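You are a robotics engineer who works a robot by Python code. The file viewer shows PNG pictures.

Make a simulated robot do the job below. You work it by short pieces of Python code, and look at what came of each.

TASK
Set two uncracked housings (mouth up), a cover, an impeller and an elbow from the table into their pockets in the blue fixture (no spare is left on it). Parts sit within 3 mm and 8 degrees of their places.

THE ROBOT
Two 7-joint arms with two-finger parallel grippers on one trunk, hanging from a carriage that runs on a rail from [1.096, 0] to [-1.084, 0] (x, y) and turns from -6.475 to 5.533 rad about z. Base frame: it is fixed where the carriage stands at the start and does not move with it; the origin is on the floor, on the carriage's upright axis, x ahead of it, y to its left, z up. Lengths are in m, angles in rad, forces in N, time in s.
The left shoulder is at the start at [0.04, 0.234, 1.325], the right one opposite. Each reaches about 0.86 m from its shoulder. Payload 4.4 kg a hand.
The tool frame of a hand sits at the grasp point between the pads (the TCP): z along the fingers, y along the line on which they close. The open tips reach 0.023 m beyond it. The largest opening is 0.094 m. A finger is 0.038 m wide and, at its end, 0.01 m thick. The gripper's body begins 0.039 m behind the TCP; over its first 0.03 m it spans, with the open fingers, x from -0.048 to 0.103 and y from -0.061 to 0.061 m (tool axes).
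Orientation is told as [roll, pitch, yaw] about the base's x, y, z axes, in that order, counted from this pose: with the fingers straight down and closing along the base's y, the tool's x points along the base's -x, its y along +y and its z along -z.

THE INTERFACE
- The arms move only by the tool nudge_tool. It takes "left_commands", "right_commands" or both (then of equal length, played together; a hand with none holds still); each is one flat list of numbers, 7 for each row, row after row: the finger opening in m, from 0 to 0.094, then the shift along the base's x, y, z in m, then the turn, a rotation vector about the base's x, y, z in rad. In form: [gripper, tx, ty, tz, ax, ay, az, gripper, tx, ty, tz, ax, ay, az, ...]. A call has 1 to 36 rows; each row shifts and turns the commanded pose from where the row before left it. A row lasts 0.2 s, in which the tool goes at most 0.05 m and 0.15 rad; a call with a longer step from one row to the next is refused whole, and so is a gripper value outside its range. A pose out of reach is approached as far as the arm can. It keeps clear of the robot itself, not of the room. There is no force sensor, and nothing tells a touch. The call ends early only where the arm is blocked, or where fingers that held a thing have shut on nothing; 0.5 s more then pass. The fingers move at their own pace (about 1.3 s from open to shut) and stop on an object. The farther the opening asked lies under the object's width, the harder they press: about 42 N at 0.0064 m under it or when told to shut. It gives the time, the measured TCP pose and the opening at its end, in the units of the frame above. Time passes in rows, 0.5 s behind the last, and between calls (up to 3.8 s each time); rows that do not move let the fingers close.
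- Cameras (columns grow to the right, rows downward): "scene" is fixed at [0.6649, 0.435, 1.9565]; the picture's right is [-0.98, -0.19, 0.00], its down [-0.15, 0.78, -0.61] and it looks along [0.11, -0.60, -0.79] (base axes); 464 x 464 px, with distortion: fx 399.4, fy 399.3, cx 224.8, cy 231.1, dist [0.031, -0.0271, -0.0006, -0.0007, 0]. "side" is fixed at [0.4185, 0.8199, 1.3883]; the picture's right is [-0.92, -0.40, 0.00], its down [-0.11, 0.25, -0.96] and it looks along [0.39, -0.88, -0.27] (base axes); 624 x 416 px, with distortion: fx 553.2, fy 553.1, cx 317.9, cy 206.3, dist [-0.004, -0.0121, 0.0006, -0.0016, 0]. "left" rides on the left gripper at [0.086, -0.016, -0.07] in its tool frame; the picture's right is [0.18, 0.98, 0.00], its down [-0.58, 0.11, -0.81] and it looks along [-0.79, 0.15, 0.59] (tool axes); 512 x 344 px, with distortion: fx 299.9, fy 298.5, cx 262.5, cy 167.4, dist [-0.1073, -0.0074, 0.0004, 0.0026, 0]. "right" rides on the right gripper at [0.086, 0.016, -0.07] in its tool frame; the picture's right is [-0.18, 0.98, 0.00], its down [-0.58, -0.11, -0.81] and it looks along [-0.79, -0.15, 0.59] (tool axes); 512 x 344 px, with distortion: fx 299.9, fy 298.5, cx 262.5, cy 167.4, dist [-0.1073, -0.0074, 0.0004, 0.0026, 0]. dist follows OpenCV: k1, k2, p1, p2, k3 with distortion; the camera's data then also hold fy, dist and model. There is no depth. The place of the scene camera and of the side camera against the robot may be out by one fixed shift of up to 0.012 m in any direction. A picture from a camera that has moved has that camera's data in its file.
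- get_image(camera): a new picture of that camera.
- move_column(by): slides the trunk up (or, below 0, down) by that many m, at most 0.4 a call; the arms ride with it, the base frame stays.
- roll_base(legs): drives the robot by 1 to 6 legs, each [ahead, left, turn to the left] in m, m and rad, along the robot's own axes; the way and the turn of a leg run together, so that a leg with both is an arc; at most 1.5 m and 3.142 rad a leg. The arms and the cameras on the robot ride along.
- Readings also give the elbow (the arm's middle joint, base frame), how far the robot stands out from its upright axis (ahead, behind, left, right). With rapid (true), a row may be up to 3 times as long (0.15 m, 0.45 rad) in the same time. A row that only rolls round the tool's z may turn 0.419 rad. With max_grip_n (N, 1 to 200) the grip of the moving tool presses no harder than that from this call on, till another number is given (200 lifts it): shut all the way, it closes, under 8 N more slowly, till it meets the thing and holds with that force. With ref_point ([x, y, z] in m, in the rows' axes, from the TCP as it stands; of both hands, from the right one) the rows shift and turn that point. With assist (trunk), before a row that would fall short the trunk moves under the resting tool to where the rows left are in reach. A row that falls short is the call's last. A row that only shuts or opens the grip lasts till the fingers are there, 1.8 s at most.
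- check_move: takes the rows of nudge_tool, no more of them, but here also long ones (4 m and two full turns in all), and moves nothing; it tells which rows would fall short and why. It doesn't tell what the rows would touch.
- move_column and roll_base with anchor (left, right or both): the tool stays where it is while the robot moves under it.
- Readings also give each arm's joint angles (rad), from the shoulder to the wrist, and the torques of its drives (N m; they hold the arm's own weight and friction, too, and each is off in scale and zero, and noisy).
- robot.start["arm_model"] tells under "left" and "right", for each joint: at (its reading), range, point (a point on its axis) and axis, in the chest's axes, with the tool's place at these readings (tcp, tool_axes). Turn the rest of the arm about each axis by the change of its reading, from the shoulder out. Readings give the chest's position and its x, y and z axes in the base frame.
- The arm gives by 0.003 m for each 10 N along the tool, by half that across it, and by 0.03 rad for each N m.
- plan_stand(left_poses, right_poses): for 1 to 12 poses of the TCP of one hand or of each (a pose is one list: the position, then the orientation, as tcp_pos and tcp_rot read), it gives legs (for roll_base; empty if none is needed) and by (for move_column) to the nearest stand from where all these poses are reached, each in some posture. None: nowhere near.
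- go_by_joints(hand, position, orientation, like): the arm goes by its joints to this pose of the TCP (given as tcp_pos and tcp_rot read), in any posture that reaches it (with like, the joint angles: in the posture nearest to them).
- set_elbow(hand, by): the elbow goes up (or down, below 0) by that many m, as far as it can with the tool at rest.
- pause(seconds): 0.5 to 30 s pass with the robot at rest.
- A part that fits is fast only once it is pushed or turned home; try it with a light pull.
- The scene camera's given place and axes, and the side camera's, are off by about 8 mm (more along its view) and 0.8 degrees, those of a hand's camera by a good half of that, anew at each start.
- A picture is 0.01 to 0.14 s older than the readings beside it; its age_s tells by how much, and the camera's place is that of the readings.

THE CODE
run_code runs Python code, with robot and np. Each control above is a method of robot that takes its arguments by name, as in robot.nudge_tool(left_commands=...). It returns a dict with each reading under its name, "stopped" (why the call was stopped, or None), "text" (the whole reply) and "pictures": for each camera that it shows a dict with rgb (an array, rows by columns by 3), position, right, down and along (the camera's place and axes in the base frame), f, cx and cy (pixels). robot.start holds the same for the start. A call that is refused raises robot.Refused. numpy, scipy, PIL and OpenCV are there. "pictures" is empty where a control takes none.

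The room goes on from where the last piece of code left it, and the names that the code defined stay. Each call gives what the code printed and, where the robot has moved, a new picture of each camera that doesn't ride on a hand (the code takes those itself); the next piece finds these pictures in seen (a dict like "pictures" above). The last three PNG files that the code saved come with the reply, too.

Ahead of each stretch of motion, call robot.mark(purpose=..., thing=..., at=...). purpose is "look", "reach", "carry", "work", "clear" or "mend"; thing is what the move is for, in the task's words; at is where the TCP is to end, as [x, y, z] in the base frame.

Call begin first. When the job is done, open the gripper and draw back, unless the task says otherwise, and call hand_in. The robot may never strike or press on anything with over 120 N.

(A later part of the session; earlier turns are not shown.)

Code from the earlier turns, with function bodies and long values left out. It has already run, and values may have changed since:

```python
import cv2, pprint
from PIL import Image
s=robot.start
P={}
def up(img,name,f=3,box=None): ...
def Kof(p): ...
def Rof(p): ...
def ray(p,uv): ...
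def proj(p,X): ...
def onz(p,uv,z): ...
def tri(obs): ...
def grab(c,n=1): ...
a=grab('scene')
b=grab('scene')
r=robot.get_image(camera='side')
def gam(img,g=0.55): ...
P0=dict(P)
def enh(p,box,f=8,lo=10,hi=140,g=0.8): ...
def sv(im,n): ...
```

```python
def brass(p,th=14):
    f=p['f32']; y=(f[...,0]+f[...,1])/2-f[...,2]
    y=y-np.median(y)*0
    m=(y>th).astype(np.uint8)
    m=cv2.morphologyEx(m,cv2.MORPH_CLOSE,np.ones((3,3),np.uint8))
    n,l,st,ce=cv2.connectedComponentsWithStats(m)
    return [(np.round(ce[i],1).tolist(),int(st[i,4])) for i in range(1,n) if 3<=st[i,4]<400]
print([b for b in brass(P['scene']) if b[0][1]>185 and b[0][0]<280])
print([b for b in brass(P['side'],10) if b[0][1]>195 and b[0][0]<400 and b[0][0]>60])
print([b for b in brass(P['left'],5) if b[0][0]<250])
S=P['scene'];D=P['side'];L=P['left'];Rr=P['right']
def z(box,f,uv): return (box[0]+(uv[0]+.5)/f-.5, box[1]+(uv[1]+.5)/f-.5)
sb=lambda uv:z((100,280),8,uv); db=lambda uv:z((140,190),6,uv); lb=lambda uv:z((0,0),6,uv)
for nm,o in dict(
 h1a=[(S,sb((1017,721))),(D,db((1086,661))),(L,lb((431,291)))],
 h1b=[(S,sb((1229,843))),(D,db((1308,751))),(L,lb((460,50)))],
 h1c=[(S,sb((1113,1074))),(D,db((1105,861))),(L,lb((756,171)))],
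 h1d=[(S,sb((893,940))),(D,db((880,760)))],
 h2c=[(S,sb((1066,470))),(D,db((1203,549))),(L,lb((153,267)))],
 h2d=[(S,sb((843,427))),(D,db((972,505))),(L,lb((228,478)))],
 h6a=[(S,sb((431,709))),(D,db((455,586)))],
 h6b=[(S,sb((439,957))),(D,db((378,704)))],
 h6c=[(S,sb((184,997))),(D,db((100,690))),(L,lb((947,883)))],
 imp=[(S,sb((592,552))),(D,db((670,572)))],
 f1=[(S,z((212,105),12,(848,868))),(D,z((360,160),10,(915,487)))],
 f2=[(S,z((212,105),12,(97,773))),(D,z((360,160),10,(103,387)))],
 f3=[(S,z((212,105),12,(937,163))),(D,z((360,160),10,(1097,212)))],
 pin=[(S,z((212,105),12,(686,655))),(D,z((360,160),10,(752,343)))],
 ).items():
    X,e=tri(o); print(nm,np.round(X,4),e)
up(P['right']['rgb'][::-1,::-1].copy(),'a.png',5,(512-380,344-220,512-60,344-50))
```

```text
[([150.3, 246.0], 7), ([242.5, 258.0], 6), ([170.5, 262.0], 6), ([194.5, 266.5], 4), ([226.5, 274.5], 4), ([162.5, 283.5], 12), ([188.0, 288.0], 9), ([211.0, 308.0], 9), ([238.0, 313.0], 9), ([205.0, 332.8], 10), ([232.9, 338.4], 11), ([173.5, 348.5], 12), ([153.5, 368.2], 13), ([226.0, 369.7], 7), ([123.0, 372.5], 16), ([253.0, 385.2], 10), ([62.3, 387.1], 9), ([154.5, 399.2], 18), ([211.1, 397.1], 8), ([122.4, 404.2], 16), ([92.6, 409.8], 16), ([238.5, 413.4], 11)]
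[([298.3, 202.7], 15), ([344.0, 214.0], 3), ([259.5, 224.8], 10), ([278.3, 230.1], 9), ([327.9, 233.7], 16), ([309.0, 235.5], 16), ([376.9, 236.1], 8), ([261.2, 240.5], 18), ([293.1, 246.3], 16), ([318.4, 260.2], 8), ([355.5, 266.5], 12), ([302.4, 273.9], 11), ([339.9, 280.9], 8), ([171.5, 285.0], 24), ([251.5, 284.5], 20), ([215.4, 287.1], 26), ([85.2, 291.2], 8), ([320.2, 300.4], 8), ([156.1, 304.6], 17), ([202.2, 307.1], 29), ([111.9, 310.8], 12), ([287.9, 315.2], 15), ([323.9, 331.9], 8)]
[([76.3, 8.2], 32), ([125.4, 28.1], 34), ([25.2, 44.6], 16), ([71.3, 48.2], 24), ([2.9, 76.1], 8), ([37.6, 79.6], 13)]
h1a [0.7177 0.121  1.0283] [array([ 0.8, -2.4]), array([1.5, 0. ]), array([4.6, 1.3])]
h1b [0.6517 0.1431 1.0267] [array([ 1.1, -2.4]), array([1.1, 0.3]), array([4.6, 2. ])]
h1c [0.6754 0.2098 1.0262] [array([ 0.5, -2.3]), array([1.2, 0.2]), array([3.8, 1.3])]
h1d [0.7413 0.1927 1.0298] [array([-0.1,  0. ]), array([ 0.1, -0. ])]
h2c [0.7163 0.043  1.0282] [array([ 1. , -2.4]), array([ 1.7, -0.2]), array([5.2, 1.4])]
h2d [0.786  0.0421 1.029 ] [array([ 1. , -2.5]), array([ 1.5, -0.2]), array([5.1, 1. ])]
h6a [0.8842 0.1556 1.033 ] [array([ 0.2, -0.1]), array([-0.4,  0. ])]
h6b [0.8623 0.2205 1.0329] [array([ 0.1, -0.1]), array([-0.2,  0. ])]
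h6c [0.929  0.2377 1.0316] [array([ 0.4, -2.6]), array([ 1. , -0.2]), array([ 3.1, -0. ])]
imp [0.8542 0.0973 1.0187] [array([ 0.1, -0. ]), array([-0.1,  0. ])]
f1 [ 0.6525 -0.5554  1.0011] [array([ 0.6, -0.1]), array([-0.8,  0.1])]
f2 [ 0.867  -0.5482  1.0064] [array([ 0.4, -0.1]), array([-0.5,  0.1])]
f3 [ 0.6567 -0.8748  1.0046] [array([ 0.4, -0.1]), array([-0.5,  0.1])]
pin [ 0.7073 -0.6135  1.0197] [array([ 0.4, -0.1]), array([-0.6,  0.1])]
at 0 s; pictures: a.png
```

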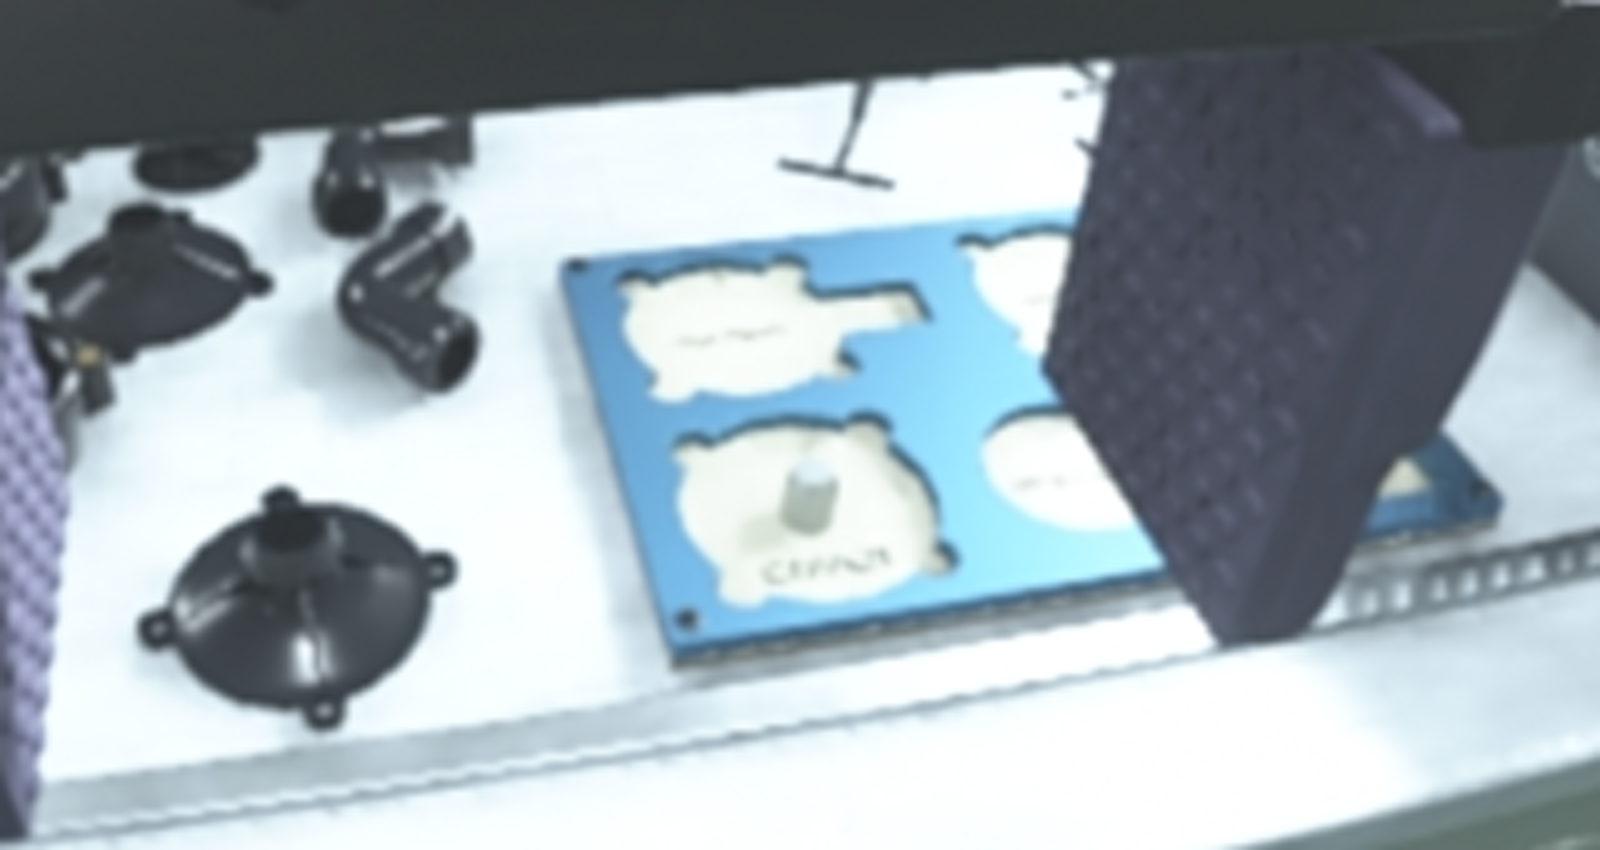

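```python
def ortho(p,zz,x0,x1,y0,y1,res=0.0005,grid=0.05,g=None,lo=None,hi=None):
    # up = +x, right = -y
    xs=np.arange(x1,x0,-res); ys=np.arange(y1,y0,-res)
    X,Y=np.meshgrid(xs,ys,indexing='ij')
    uv=proj(p,np.c_[X.ravel(),Y.ravel(),np.full(X.size,zz)]).astype(np.float32).reshape(len(xs),len(ys),2)
    im=cv2.remap(p['f32'],uv[...,0],uv[...,1],cv2.INTER_CUBIC)
    if lo is not None: im=255*np.clip((im-lo)/(hi-lo),0,1)
    im=gam(im,g or 1.0).copy()
    if grid:
        for x in np.arange(np.ceil(x0/grid)*grid,x1,grid):
            r=int(round((x1-x)/res)); cv2.line(im,(0,r),(12,r),(255,0,0),1); cv2.putText(im,'%.2f'%x,(14,r+4),0,0.45,(255,0,0),1)
            for y in np.arange(np.ceil(y0/grid)*grid,y1,grid):
                c=int(round((y1-y)/res)); cv2.drawMarker(im,(c,r),(255,0,0),0,7,1)
        for y in np.arange(np.ceil(y0/grid)*grid,y1,grid):
            c=int(round((y1-y)/res)); cv2.putText(im,'%.2f'%y,(c-20,14),0,0.45,(255,0,0),1)
    return im
sv(ortho(S,1.004,0.55,1.15,-1.1,0.35,0.001,0.1,0.7),'a.png')
sv(ortho(S,1.004,0.6,1.12,-0.92,-0.3,0.0005,0.05,0.7),'b.png')
sv(enh(S,(130,160,260,300),10),'c.png')
for yaw in [0,-1.57,1.57]:
    r=robot.plan_stand(right_poses=[[0.81,-0.77,1.02,0,0,yaw],[0.70,-0.83,1.02,0,0,-0.7],[0.76,0.0,1.02,0,0,yaw],[0.97,-0.37,1.02,0,0,0]])
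    print(r['text'])
```

```text
legs: [[0.5997, 0.0002, 0.0]]
by: 0.0
legs: [[0.5997, 0.0002, 0.0]]
by: 0.0
legs: [[0.5997, 0.0002, 0.0]]
by: 0.0
at 0 s; pictures: scene, side, a.png, b.png, c.png
```

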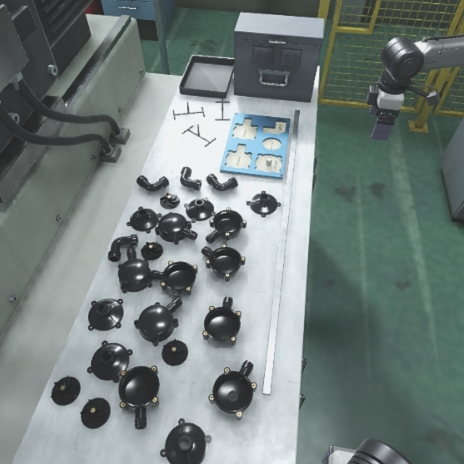

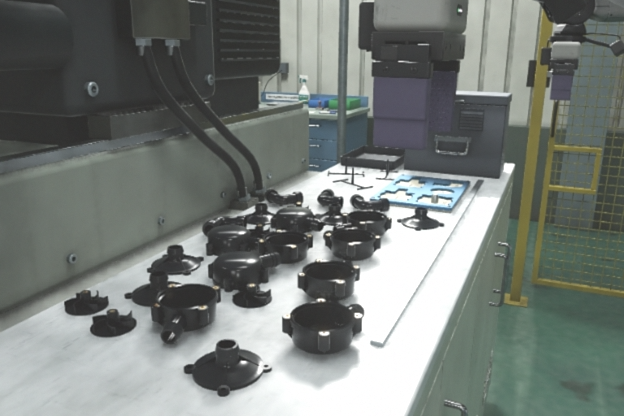

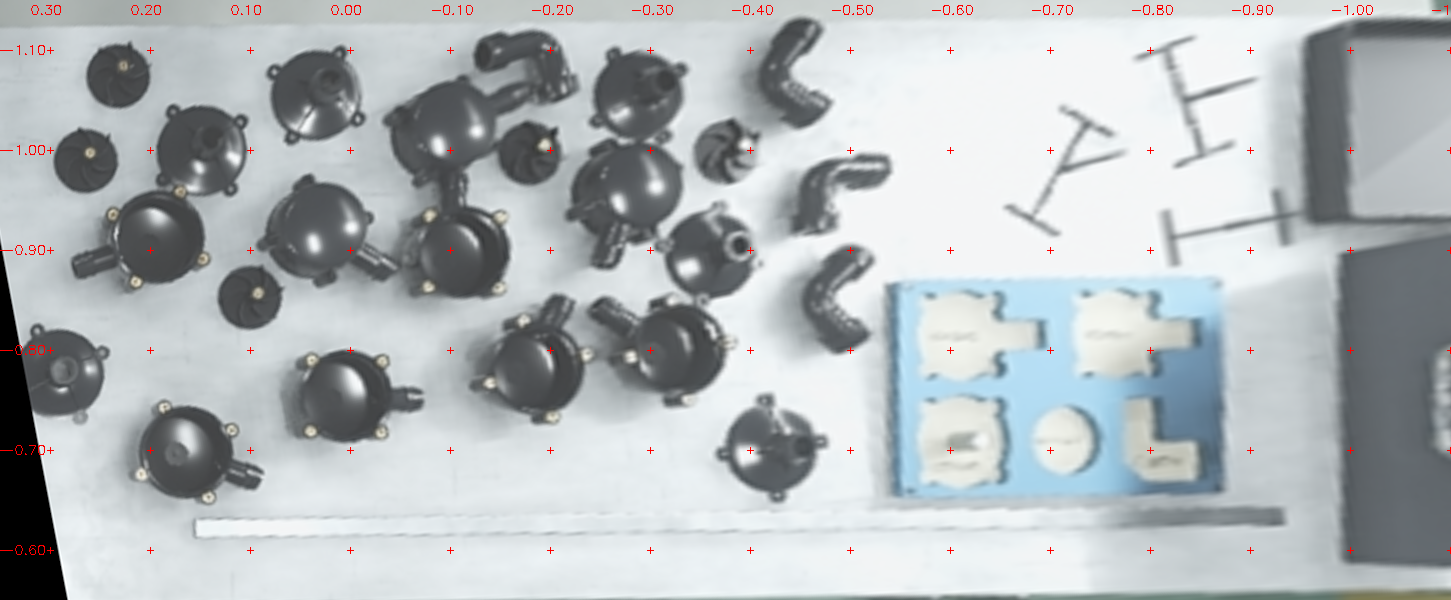

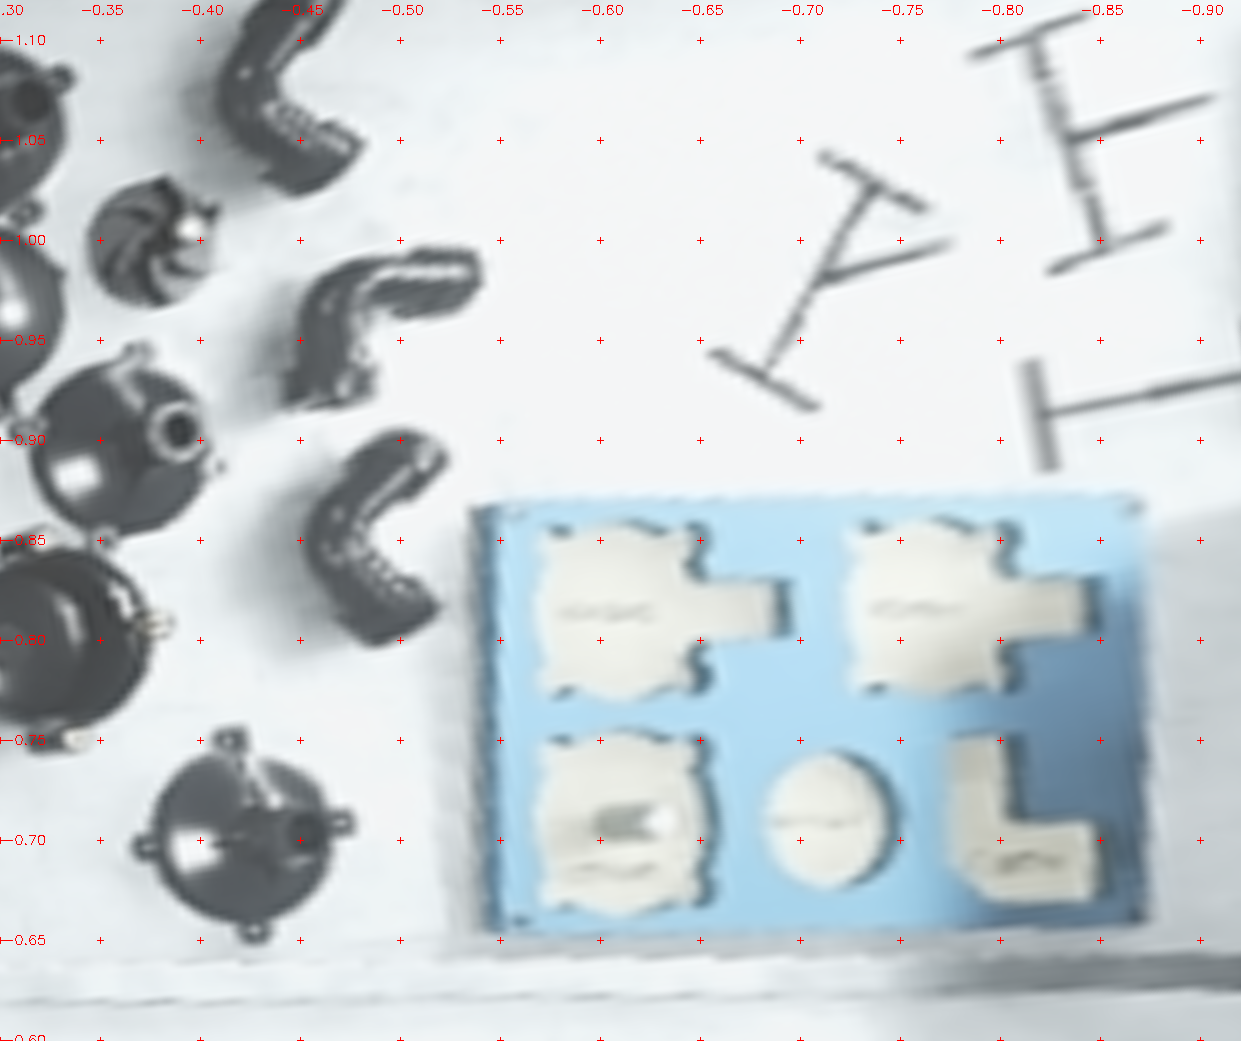

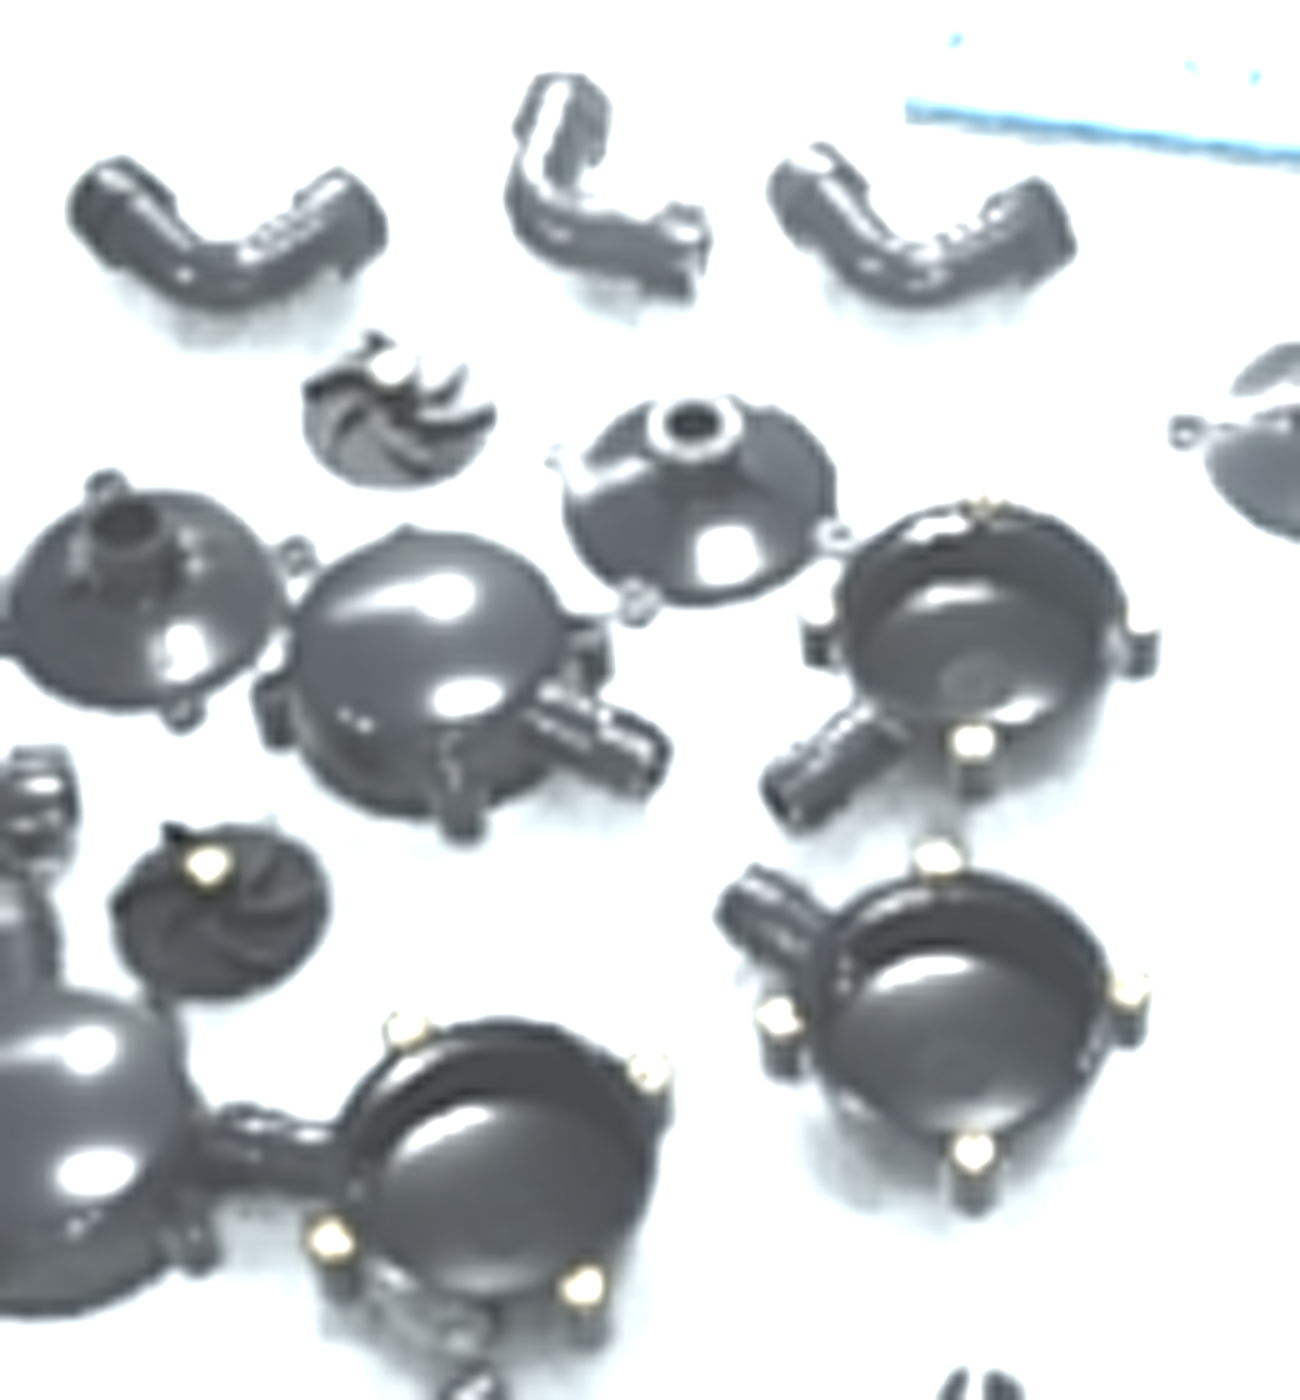

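```python
sv(enh(D,(55,280,145,345),16,10,120),'a.png')
sv(enh(S,(45,365,120,435),16,25,90),'b.png')
s3=lambda uv:z((0,0),3,uv); d25=lambda uv:z((0,0),2.5,uv)
for nm,o in dict(gland=[(S,s3((50,240))),(D,d25((430,108)))],bolt=[(S,s3((177,655))),(D,d25((404,552)))],bolt2=[(S,s3((39,896))),(D,d25((179,647)))],
  box=[(S,s3((969,112))),(D,d25((1276,238)))],boxb=[(S,s3((932,304))),(D,d25((1249,443)))],strip=[(S,s3((811,1183))),(D,d25((957,858)))]).items():
    X,e=tri(o); print(nm,np.round(X,4),e)
im=cv2.resize(gam(Rr['f32'],0.7),None,fx=3,fy=3,interpolation=cv2.INTER_CUBIC)
T=np.array(robot.start['right_tcp_pos'])
for sx in(-1,1):
  for sy in(-1,1):
    for dy in (0.047,0.057):
      u=proj(Rr,T+[sx*0.019,sy*dy,-0.023])[0]; cv2.drawMarker(im,tuple(int(v) for v in (u+.5)*3),(255,0,0),0,9,1)
sv(im,'c.png')
```

```text
gland [ 1.3269 -0.3469  1.4064] [array([ 0.4, -0.1]), array([-0.4, -0. ])]
bolt [ 1.3404 -0.2732  0.9635] [array([ 0.1, -0. ]), array([-0.1, -0. ])]
bolt2 [1.3408 0.0195 0.9619] [array([-0.2,  0.1]), array([0.3, 0. ])]
box [ 0.5787 -1.0193  1.2536] [array([ 2.3, -0.6]), array([-2.7,  0.8])]
boxb [ 0.5834 -1.0173  0.9937] [array([ 0.6, -0.1]), array([-0.8,  0.2])]
strip [0.6124 0.1523 0.9964] [array([-0.1,  0. ]), array([ 0.1, -0. ])]
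at 0 s; pictures: a.png, b.png, c.png
```

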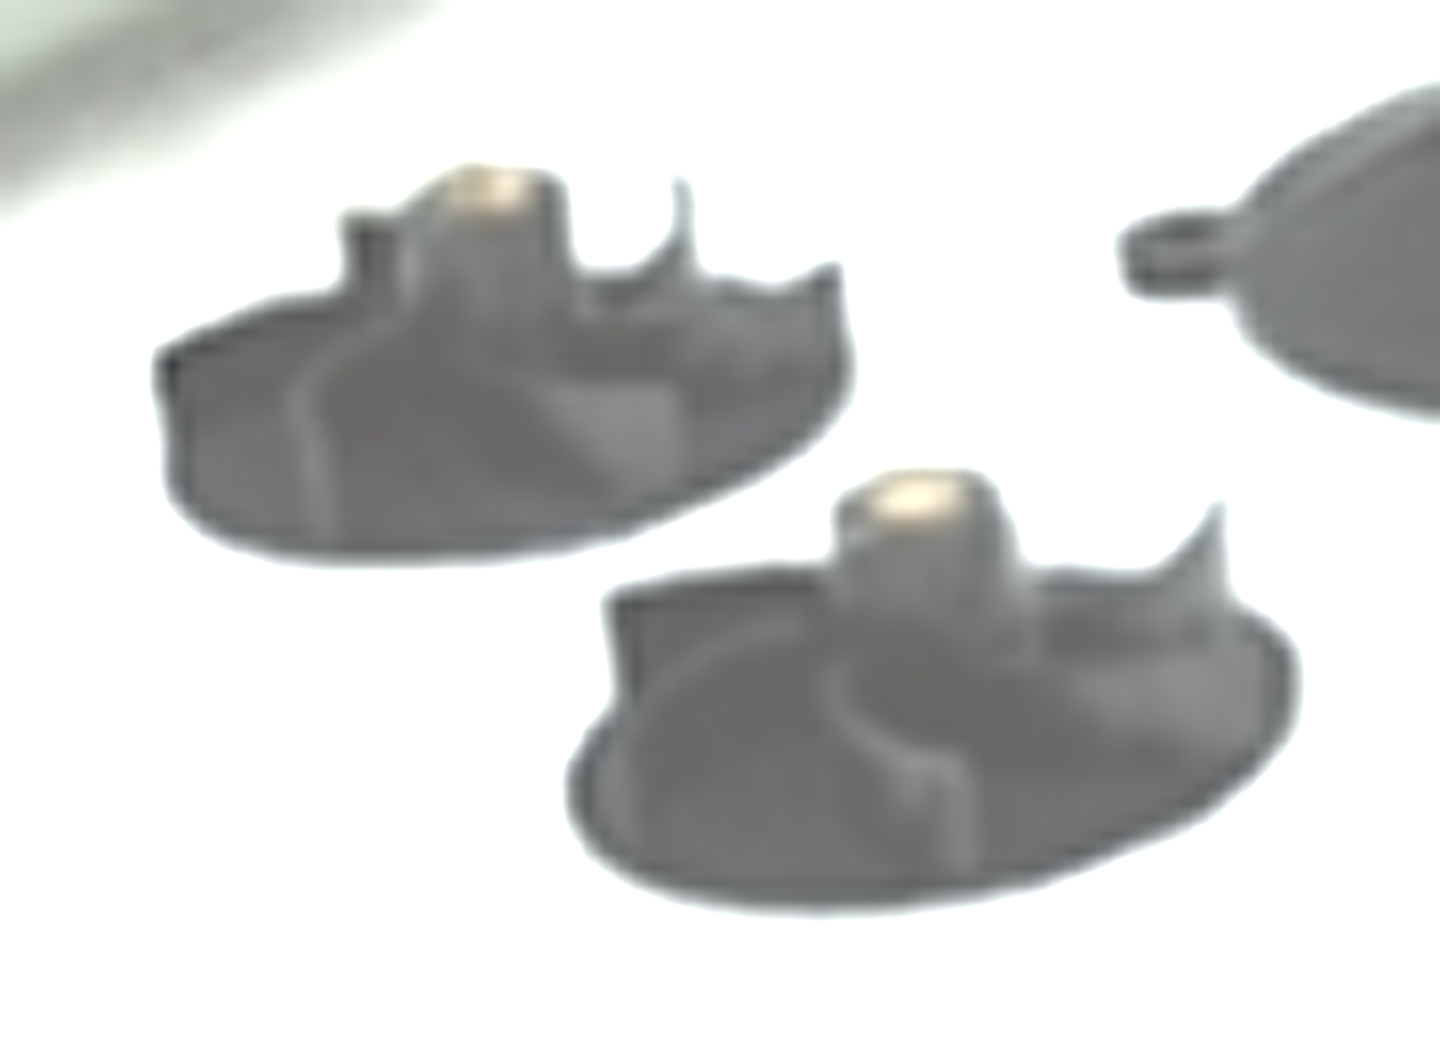

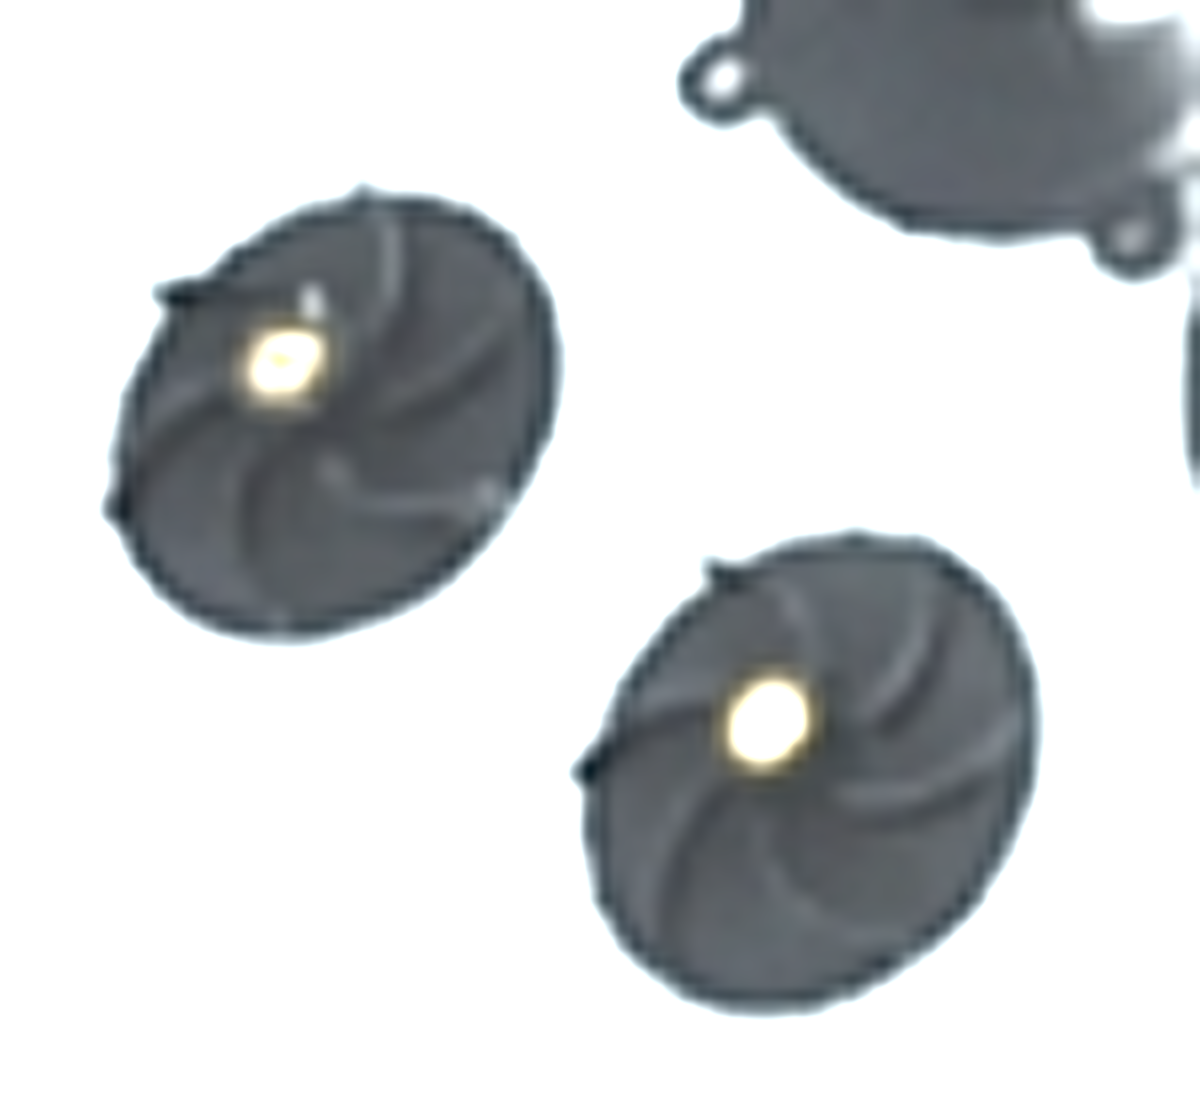

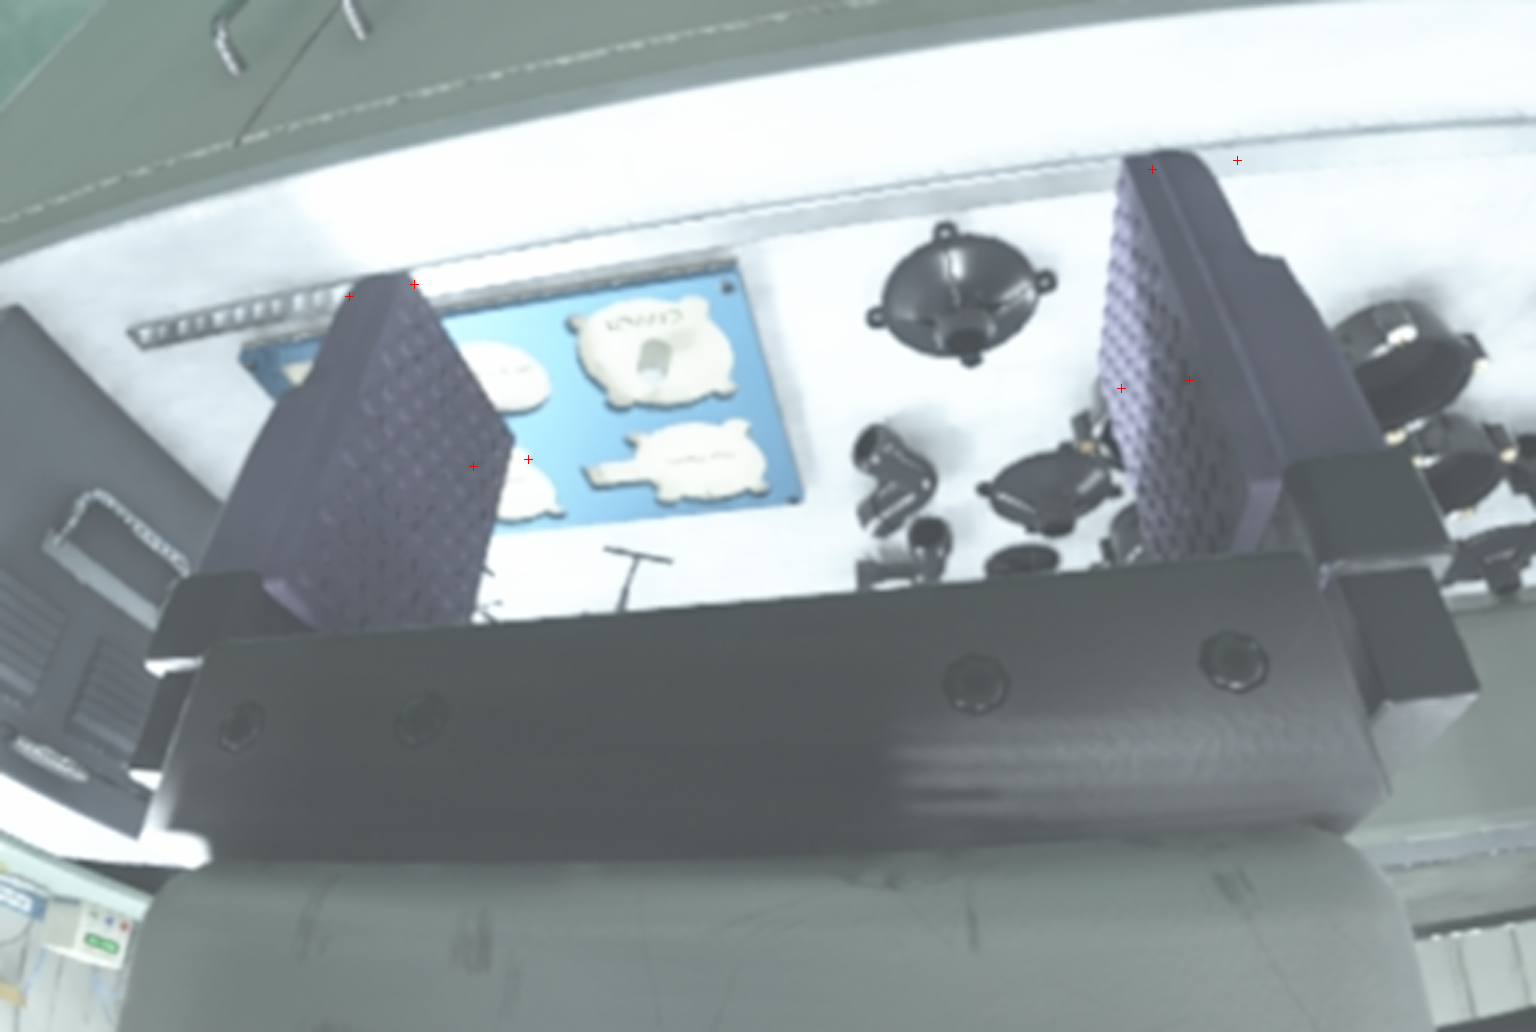

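```python
robot.mark(purpose='reach',thing='impeller',at=[0.853,-0.4906,1.329])
st=robot.roll_base(legs=[[0.44,0,0]]); print(st['text'])
V={'v0':P0['right']}; V['v0']['tcp']=(np.array(robot.start['right_tcp_pos']),np.array(robot.start['right_tcp_rot']))
def snap(n,k=8):
    p=grab('right',k); p['tcp']=(np.array(st['right_tcp_pos']),np.array(st['right_tcp_rot'])); p['open']=st['right_opening']; V[n]=p; return p
def show(p,n,f=3,g=0.7,box=(0,0,512,230)):
    sv(cv2.resize(gam(p['f32'][box[1]:box[3],box[0]:box[2]],g),None,fx=f,fy=f,interpolation=cv2.INTER_CUBIC),n)
p=snap('v1'); show(p,'a.png'); print(p['position'],p['along'])
L1=grab('left',8); show(L1,'b.png')
```

```text
clock: 2.9
left_tcp_pos: [0.9572, 0.3753, 1.3552]
left_tcp_rot: [0.0, 0.0, 0.002]
left_opening: 0.094
left_joint angles: [1.909, 0.993, -1.511, 1.588, 1.772, -1.909, 0.635]
left_joint torques: [18.82, -4.46, 8.47, -0.24, -0.1, -0.14, -0.08]
left_elbow: [0.6948, 0.5313, 1.4011]
right_tcp_pos: [0.851, -0.4893, 1.3277]
right_tcp_rot: [-0.002, -0.001, 0.002]
right_opening: 0.094
right_joint angles: [-0.154, 2.012, 0.258, 1.817, 2.012, -1.545, 0.332]
right_joint torques: [6.39, 15.98, 5.5, -2.71, 0.18, -0.15, 0.11]
right_elbow: [0.5338, -0.57, 1.4835]
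trunk travel left (down, up): [-0.462, 0.308]
robot x, y, heading: [0.4375, 0.0031, -0.002]
stands out: [0.574, 0.094, 0.602, 0.648]
chest position: [0.4376, 0.0005, 1.3245]
chest axes: [[1.0, 0.0015, 0.0002], [-0.0015, 1.0, 0.0], [-0.0002, 0.0, 1.0]]
[ 0.7662 -0.4743  1.3984] [ 0.7931 -0.1489 -0.5906]
at 3 s; pictures: scene, side, a.png, b.png
```

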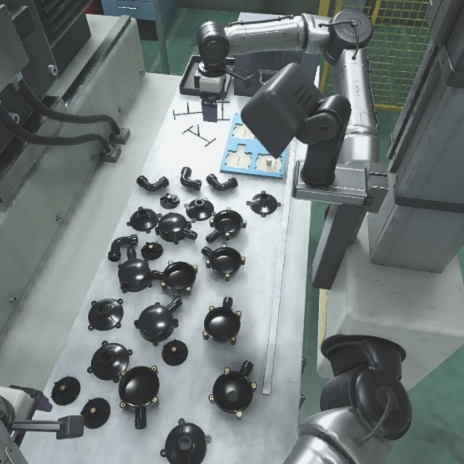

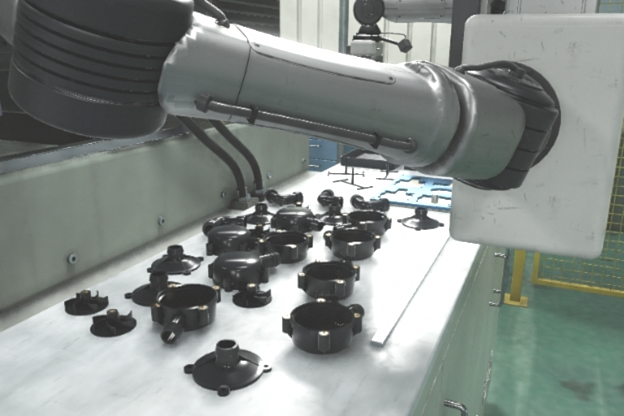

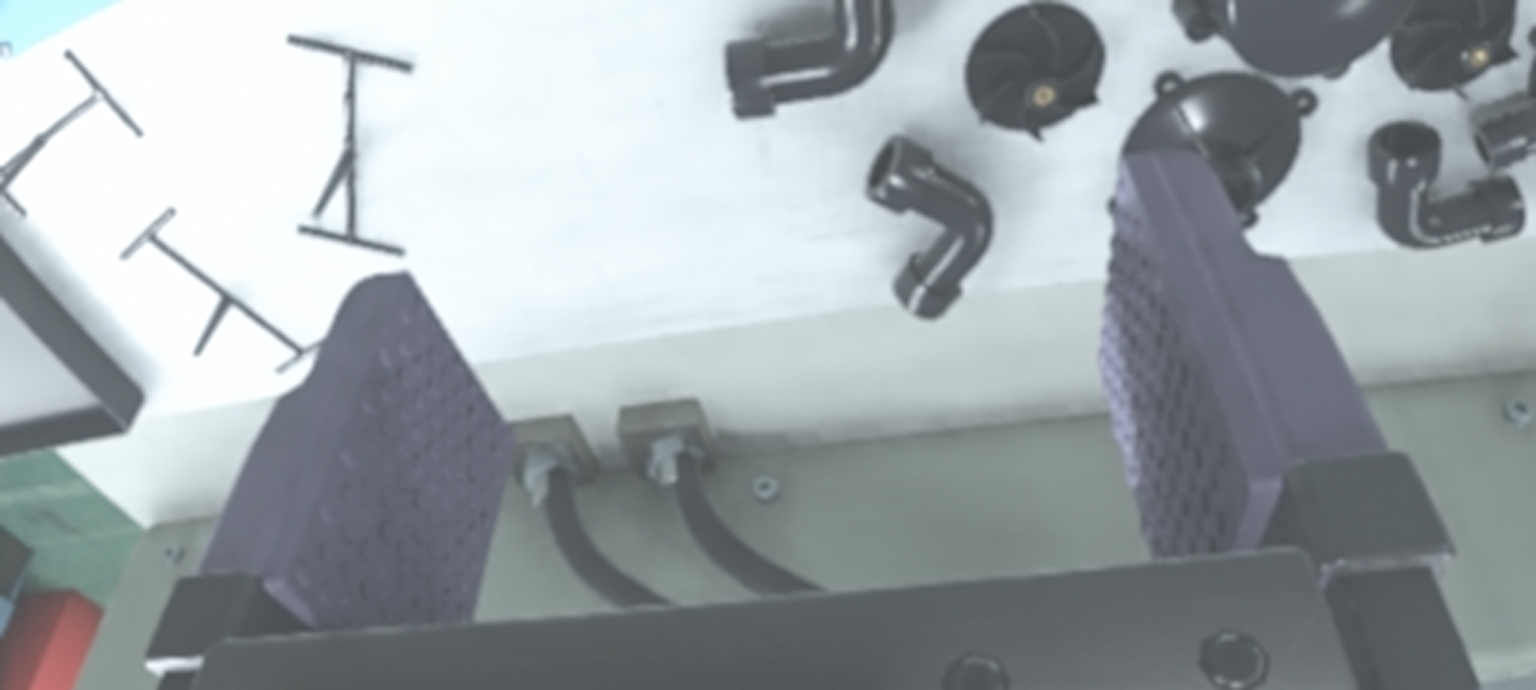

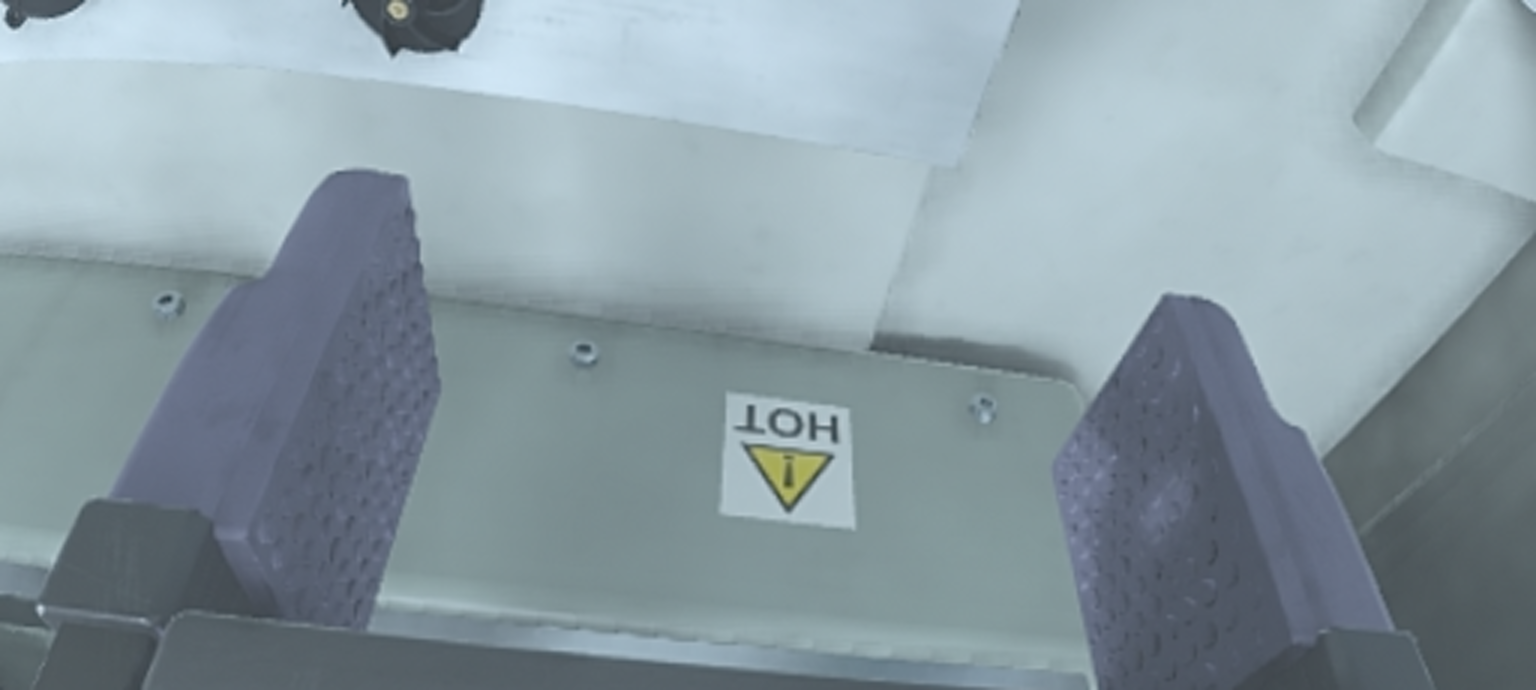

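```python
from scipy.spatial.transform import Rotation as Rot
from scipy.optimize import least_squares
from scipy.interpolate import PchipInterpolator
cmd=dict(p=np.array([0.8508,-0.4899,1.3284]),R=Rot.from_euler('xyz',[-0.002,-0.001,0.001]),g=0.094)
def RZ(deg): return Rot.from_euler('z',deg,degrees=True)
def rows_for(wps,R1=None,g=None,v=0.18,w=0.55,blend=0.04,rspan=(0,1),gspan=(0,0.6),nmin=2):
    """smooth rows from the commanded pose via waypoints (corners rounded)"""
    pts=[cmd['p']]+[np.array(q,float) for q in wps]
    poly=[pts[0]]
    for i in range(1,len(pts)-1):
        a,b,c=pts[i-1],pts[i],pts[i+1]; la=np.linalg.norm(b-a); lc=np.linalg.norm(c-b)
        p0=b+(a-b)/la*min(blend,la*0.5); p2=b+(c-b)/lc*min(blend,lc*0.5)
        for t in np.linspace(0,1,12): poly.append((1-t)**2*p0+2*t*(1-t)*b+t*t*p2)
    poly.append(pts[-1]); poly=np.array(poly)
    sl=np.r_[0,np.cumsum(np.linalg.norm(np.diff(poly,axis=0),axis=1)+1e-9)]; Lg=sl[-1]
    R0=cmd['R']; R1=R0 if R1 is None else R1; rv=(R1*R0.inv()).as_rotvec(); ang=np.linalg.norm(rv)
    g1=cmd['g'] if g is None else g
    n=max(nmin,int(np.ceil(max(Lg/v,ang/w/(rspan[1]-rspan[0]))/0.2))+2)
    wt=np.minimum(1,np.minimum(np.arange(1,n+1),np.arange(n,0,-1))/3.); u=np.r_[0,np.cumsum(wt)]/wt.sum()
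    Pp=np.c_[[np.interp(u*Lg,sl,poly[:,k]) for k in range(3)]].T
    ur=np.clip((u-rspan[0])/(rspan[1]-rspan[0]),0,1)
    rows=[]
    for i in range(n):
        gi=g1 if u[i+1]>gspan[0] else cmd['g']
        rows+= [float(gi)]+(Pp[i+1]-Pp[i]).tolist()+(rv*(ur[i+1]-ur[i])).tolist()
    return rows,pts[-1],R1,g1
LOG=[]
def report():
    tp=np.array(st['right_tcp_pos']); tr=np.array(st['right_tcp_rot'])
    LOG.append((cmd['p'].copy(),cmd['R'].as_euler('xyz'),tp,tr))
    print('t',st['clock'],'stopped',st['stopped'],'tcp',tp,'err mm',np.round((tp-cmd['p'])*1e3,1),'rot',tr,'cmdrot',np.round(cmd['R'].as_euler('xyz'),3),'open',st['right_opening'])
    print('  q',st['right_joint angles'],'tau',st['right_joint torques'],'elbow',st['right_elbow'],'chest',st['chest position'])
def go(wps,R1=None,g=None,kw={},**k):
    global st
    rows,p1,R1,g1=rows_for(wps,R1,g,**k)
    assert len(rows)<=36*7,len(rows)/7
    st=robot.nudge_tool(right_commands=rows,**kw)
    cmd.update(p=p1,R=R1,g=g1); report()
    if st['stopped']: print(st['text']); raise RuntimeError('stopped')
def grip(g,**kw):
    global st
    st=robot.nudge_tool(right_commands=[g,0,0,0,0,0,0],**kw); cmd['g']=g; report()
def chk(seq):
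    p=cmd['p'];R=cmd['R'];rows=[]
    for q,y in seq:
        q=np.array(q);R1=RZ(y) if np.isscalar(y) else y; rows+=[cmd['g']]+(q-p).tolist()+(R1*R.inv()).as_rotvec().tolist();p=q;R=R1
    print(robot.check_move(right_commands=rows)['text'])
chk([((0.95,-0.39,1.14),0),((0.995,-0.372,1.034),0),((0.995,-0.372,1.12),0),((0.71,-0.65,1.13),-85),((0.71,-0.71,1.04),-85),((0.71,-0.71,1.11),-85),((0.86,-0.48,1.1),-45),((0.86,-0.48,1.025),-45),((0.86,-0.48,1.1),-45),((0.72,-0.79,1.1),0),((0.72,-0.79,1.03),0),((0.72,-0.79,1.1),0),((0.7,-0.41,1.1),0),((0.7,-0.41,1.04),0),((0.78,-0.18,1.1),-20),((0.815,-0.765,1.04),-90),((0.75,0.0,1.1),-90),((0.75,0.0,1.03),-90)])
X,e=tri([(S,z((130,160),10,(393,367))),(D,(298.3,202.7)),(V['v1'],s3((1044,96)))]);print(X,e)
show(V['v1'],'a.png',8,0.6,(40,70,200,260)); show(V['v1'],'b.png',7,0.6,(300,40,500,250))
```

```text
Traceback (most recent call last):
  File "code8", line 49, in <module>
    chk([((0.95,-0.39,1.14),0),((0.995,-0.372,1.034),0),((0.995,-0.372,1.12),0),((0.71,-0.65,1.13),-85),((0.71,-0.71,1.04),-85),((0.71,-0.71,1.11),-85),((0.86,-0.48,1.1),-45),((0.86,-0.48,1.025),-45),((0.86,-0.48,1.1),-45),((0.72,-0.79,1.1),0),((0.72,-0.79,1.03),0),((0.72,-0.79,1.1),0),((0.7,-0.41,1.1),0),((0.7,-0.41,1.04),0),((0.78,-0.18,1.1),-20),((0.815,-0.765,1.04),-90),((0.75,0.0,1.1),-90),((0.75,0.0,1.03),-90)])
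    ~~~^^^^^^^^^^^^^^^^^^^^^^^^^^^^^^^^^^^^^^^^^^^^^^^^^^^^^^^^^^^^^^^^^^^^^^^^^^^^^^^^^^^^^^^^^^^^^^^^^^^^^^^^^^^^^^^^^^^^^^^^^^^^^^^^^^^^^^^^^^^^^^^^^^^^^^^^^^^^^^^^^^^^^^^^^^^^^^^^^^^^^^^^^^^^^^^^^^^^^^^^^^^^^^^^^^^^^^^^^^^^^^^^^^^^^^^^^^^^^^^^^^^^^^^^^^^^^^^^^^^^^^^^^^^^^^^^^^^^^^^^^^^^^^^^^^^^^^^^^^^^^^^^^^^^^^^^^^^^^^^^^^^^^^^^^^^^^^^^^^^^^^^^^^^^^^^^^^^^^^^^^^^^^^^^^^^^^^^^^^^^^^^^^^^^^^^^^^^^^^^^^^^^^^^^^^^^^^
  File "code8", line 48, in chk
    print(robot.check_move(right_commands=rows)['text'])
          ~~~~~~~~~~~~~~~~^^^^^^^^^^^^^^^^^^^^^
Refused: row 18 goes too far
at 3 s; pictures: scene, side
```

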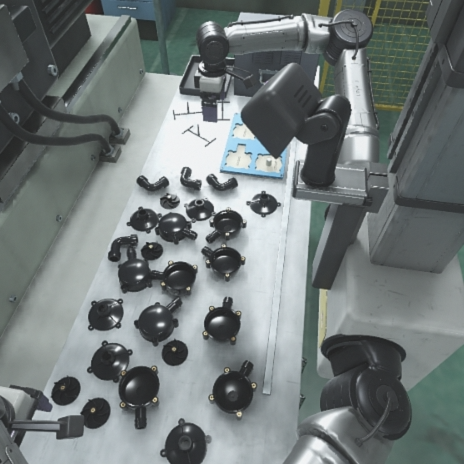

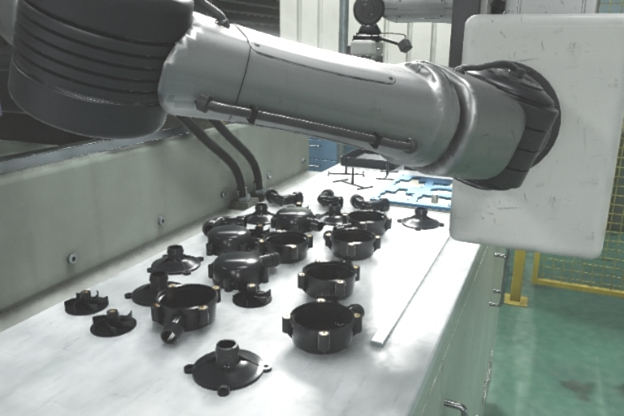

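```python
chk([((0.95,-0.39,1.14),0),((0.995,-0.372,1.034),0),((0.995,-0.372,1.12),0),((0.71,-0.65,1.13),-85),((0.71,-0.71,1.04),-85),((0.71,-0.71,1.11),-85),((0.86,-0.48,1.1),-45),((0.86,-0.48,1.025),-45),((0.86,-0.48,1.1),-45),((0.72,-0.79,1.1),0),((0.72,-0.79,1.03),0),((0.72,-0.79,1.1),0),((0.7,-0.41,1.1),0),((0.7,-0.41,1.04),0)])
chk([((0.78,-0.18,1.1),-20),((0.78,-0.18,1.03),-20),((0.815,-0.765,1.04),-90),((0.75,0.0,1.1),-90),((0.75,0.0,1.03),-90),((0.70,0.17,1.03),-110)])
X,e=tri([(S,z((130,160),10,(393,367))),(D,(298.3,202.7)),(V['v1'],s3((1044,96)))]);print(X,e)
sv(enh(V['v1'],(40,80,200,260),7,30,150),'a.png'); sv(enh(V['v1'],(300,40,500,250),7,30,150),'b.png')
```

```text
every row is in reach
right hand would fall short: row 2, 4, 5, 6 (row 2: joint 1, 2 at its end (1 is at the shoulder); short by 0.02 m and 0.0 rad; another posture of the arm reaches the last pose; with assist the robot looks for a place from which the rows are in reach)
[ 1.00179415 -0.3949114   1.01141374] [array([ 0.8, -1.3]), array([1. , 2.5]), array([2.8, 4. ])]
at 3 s; pictures: scene, side, a.png, b.png
```

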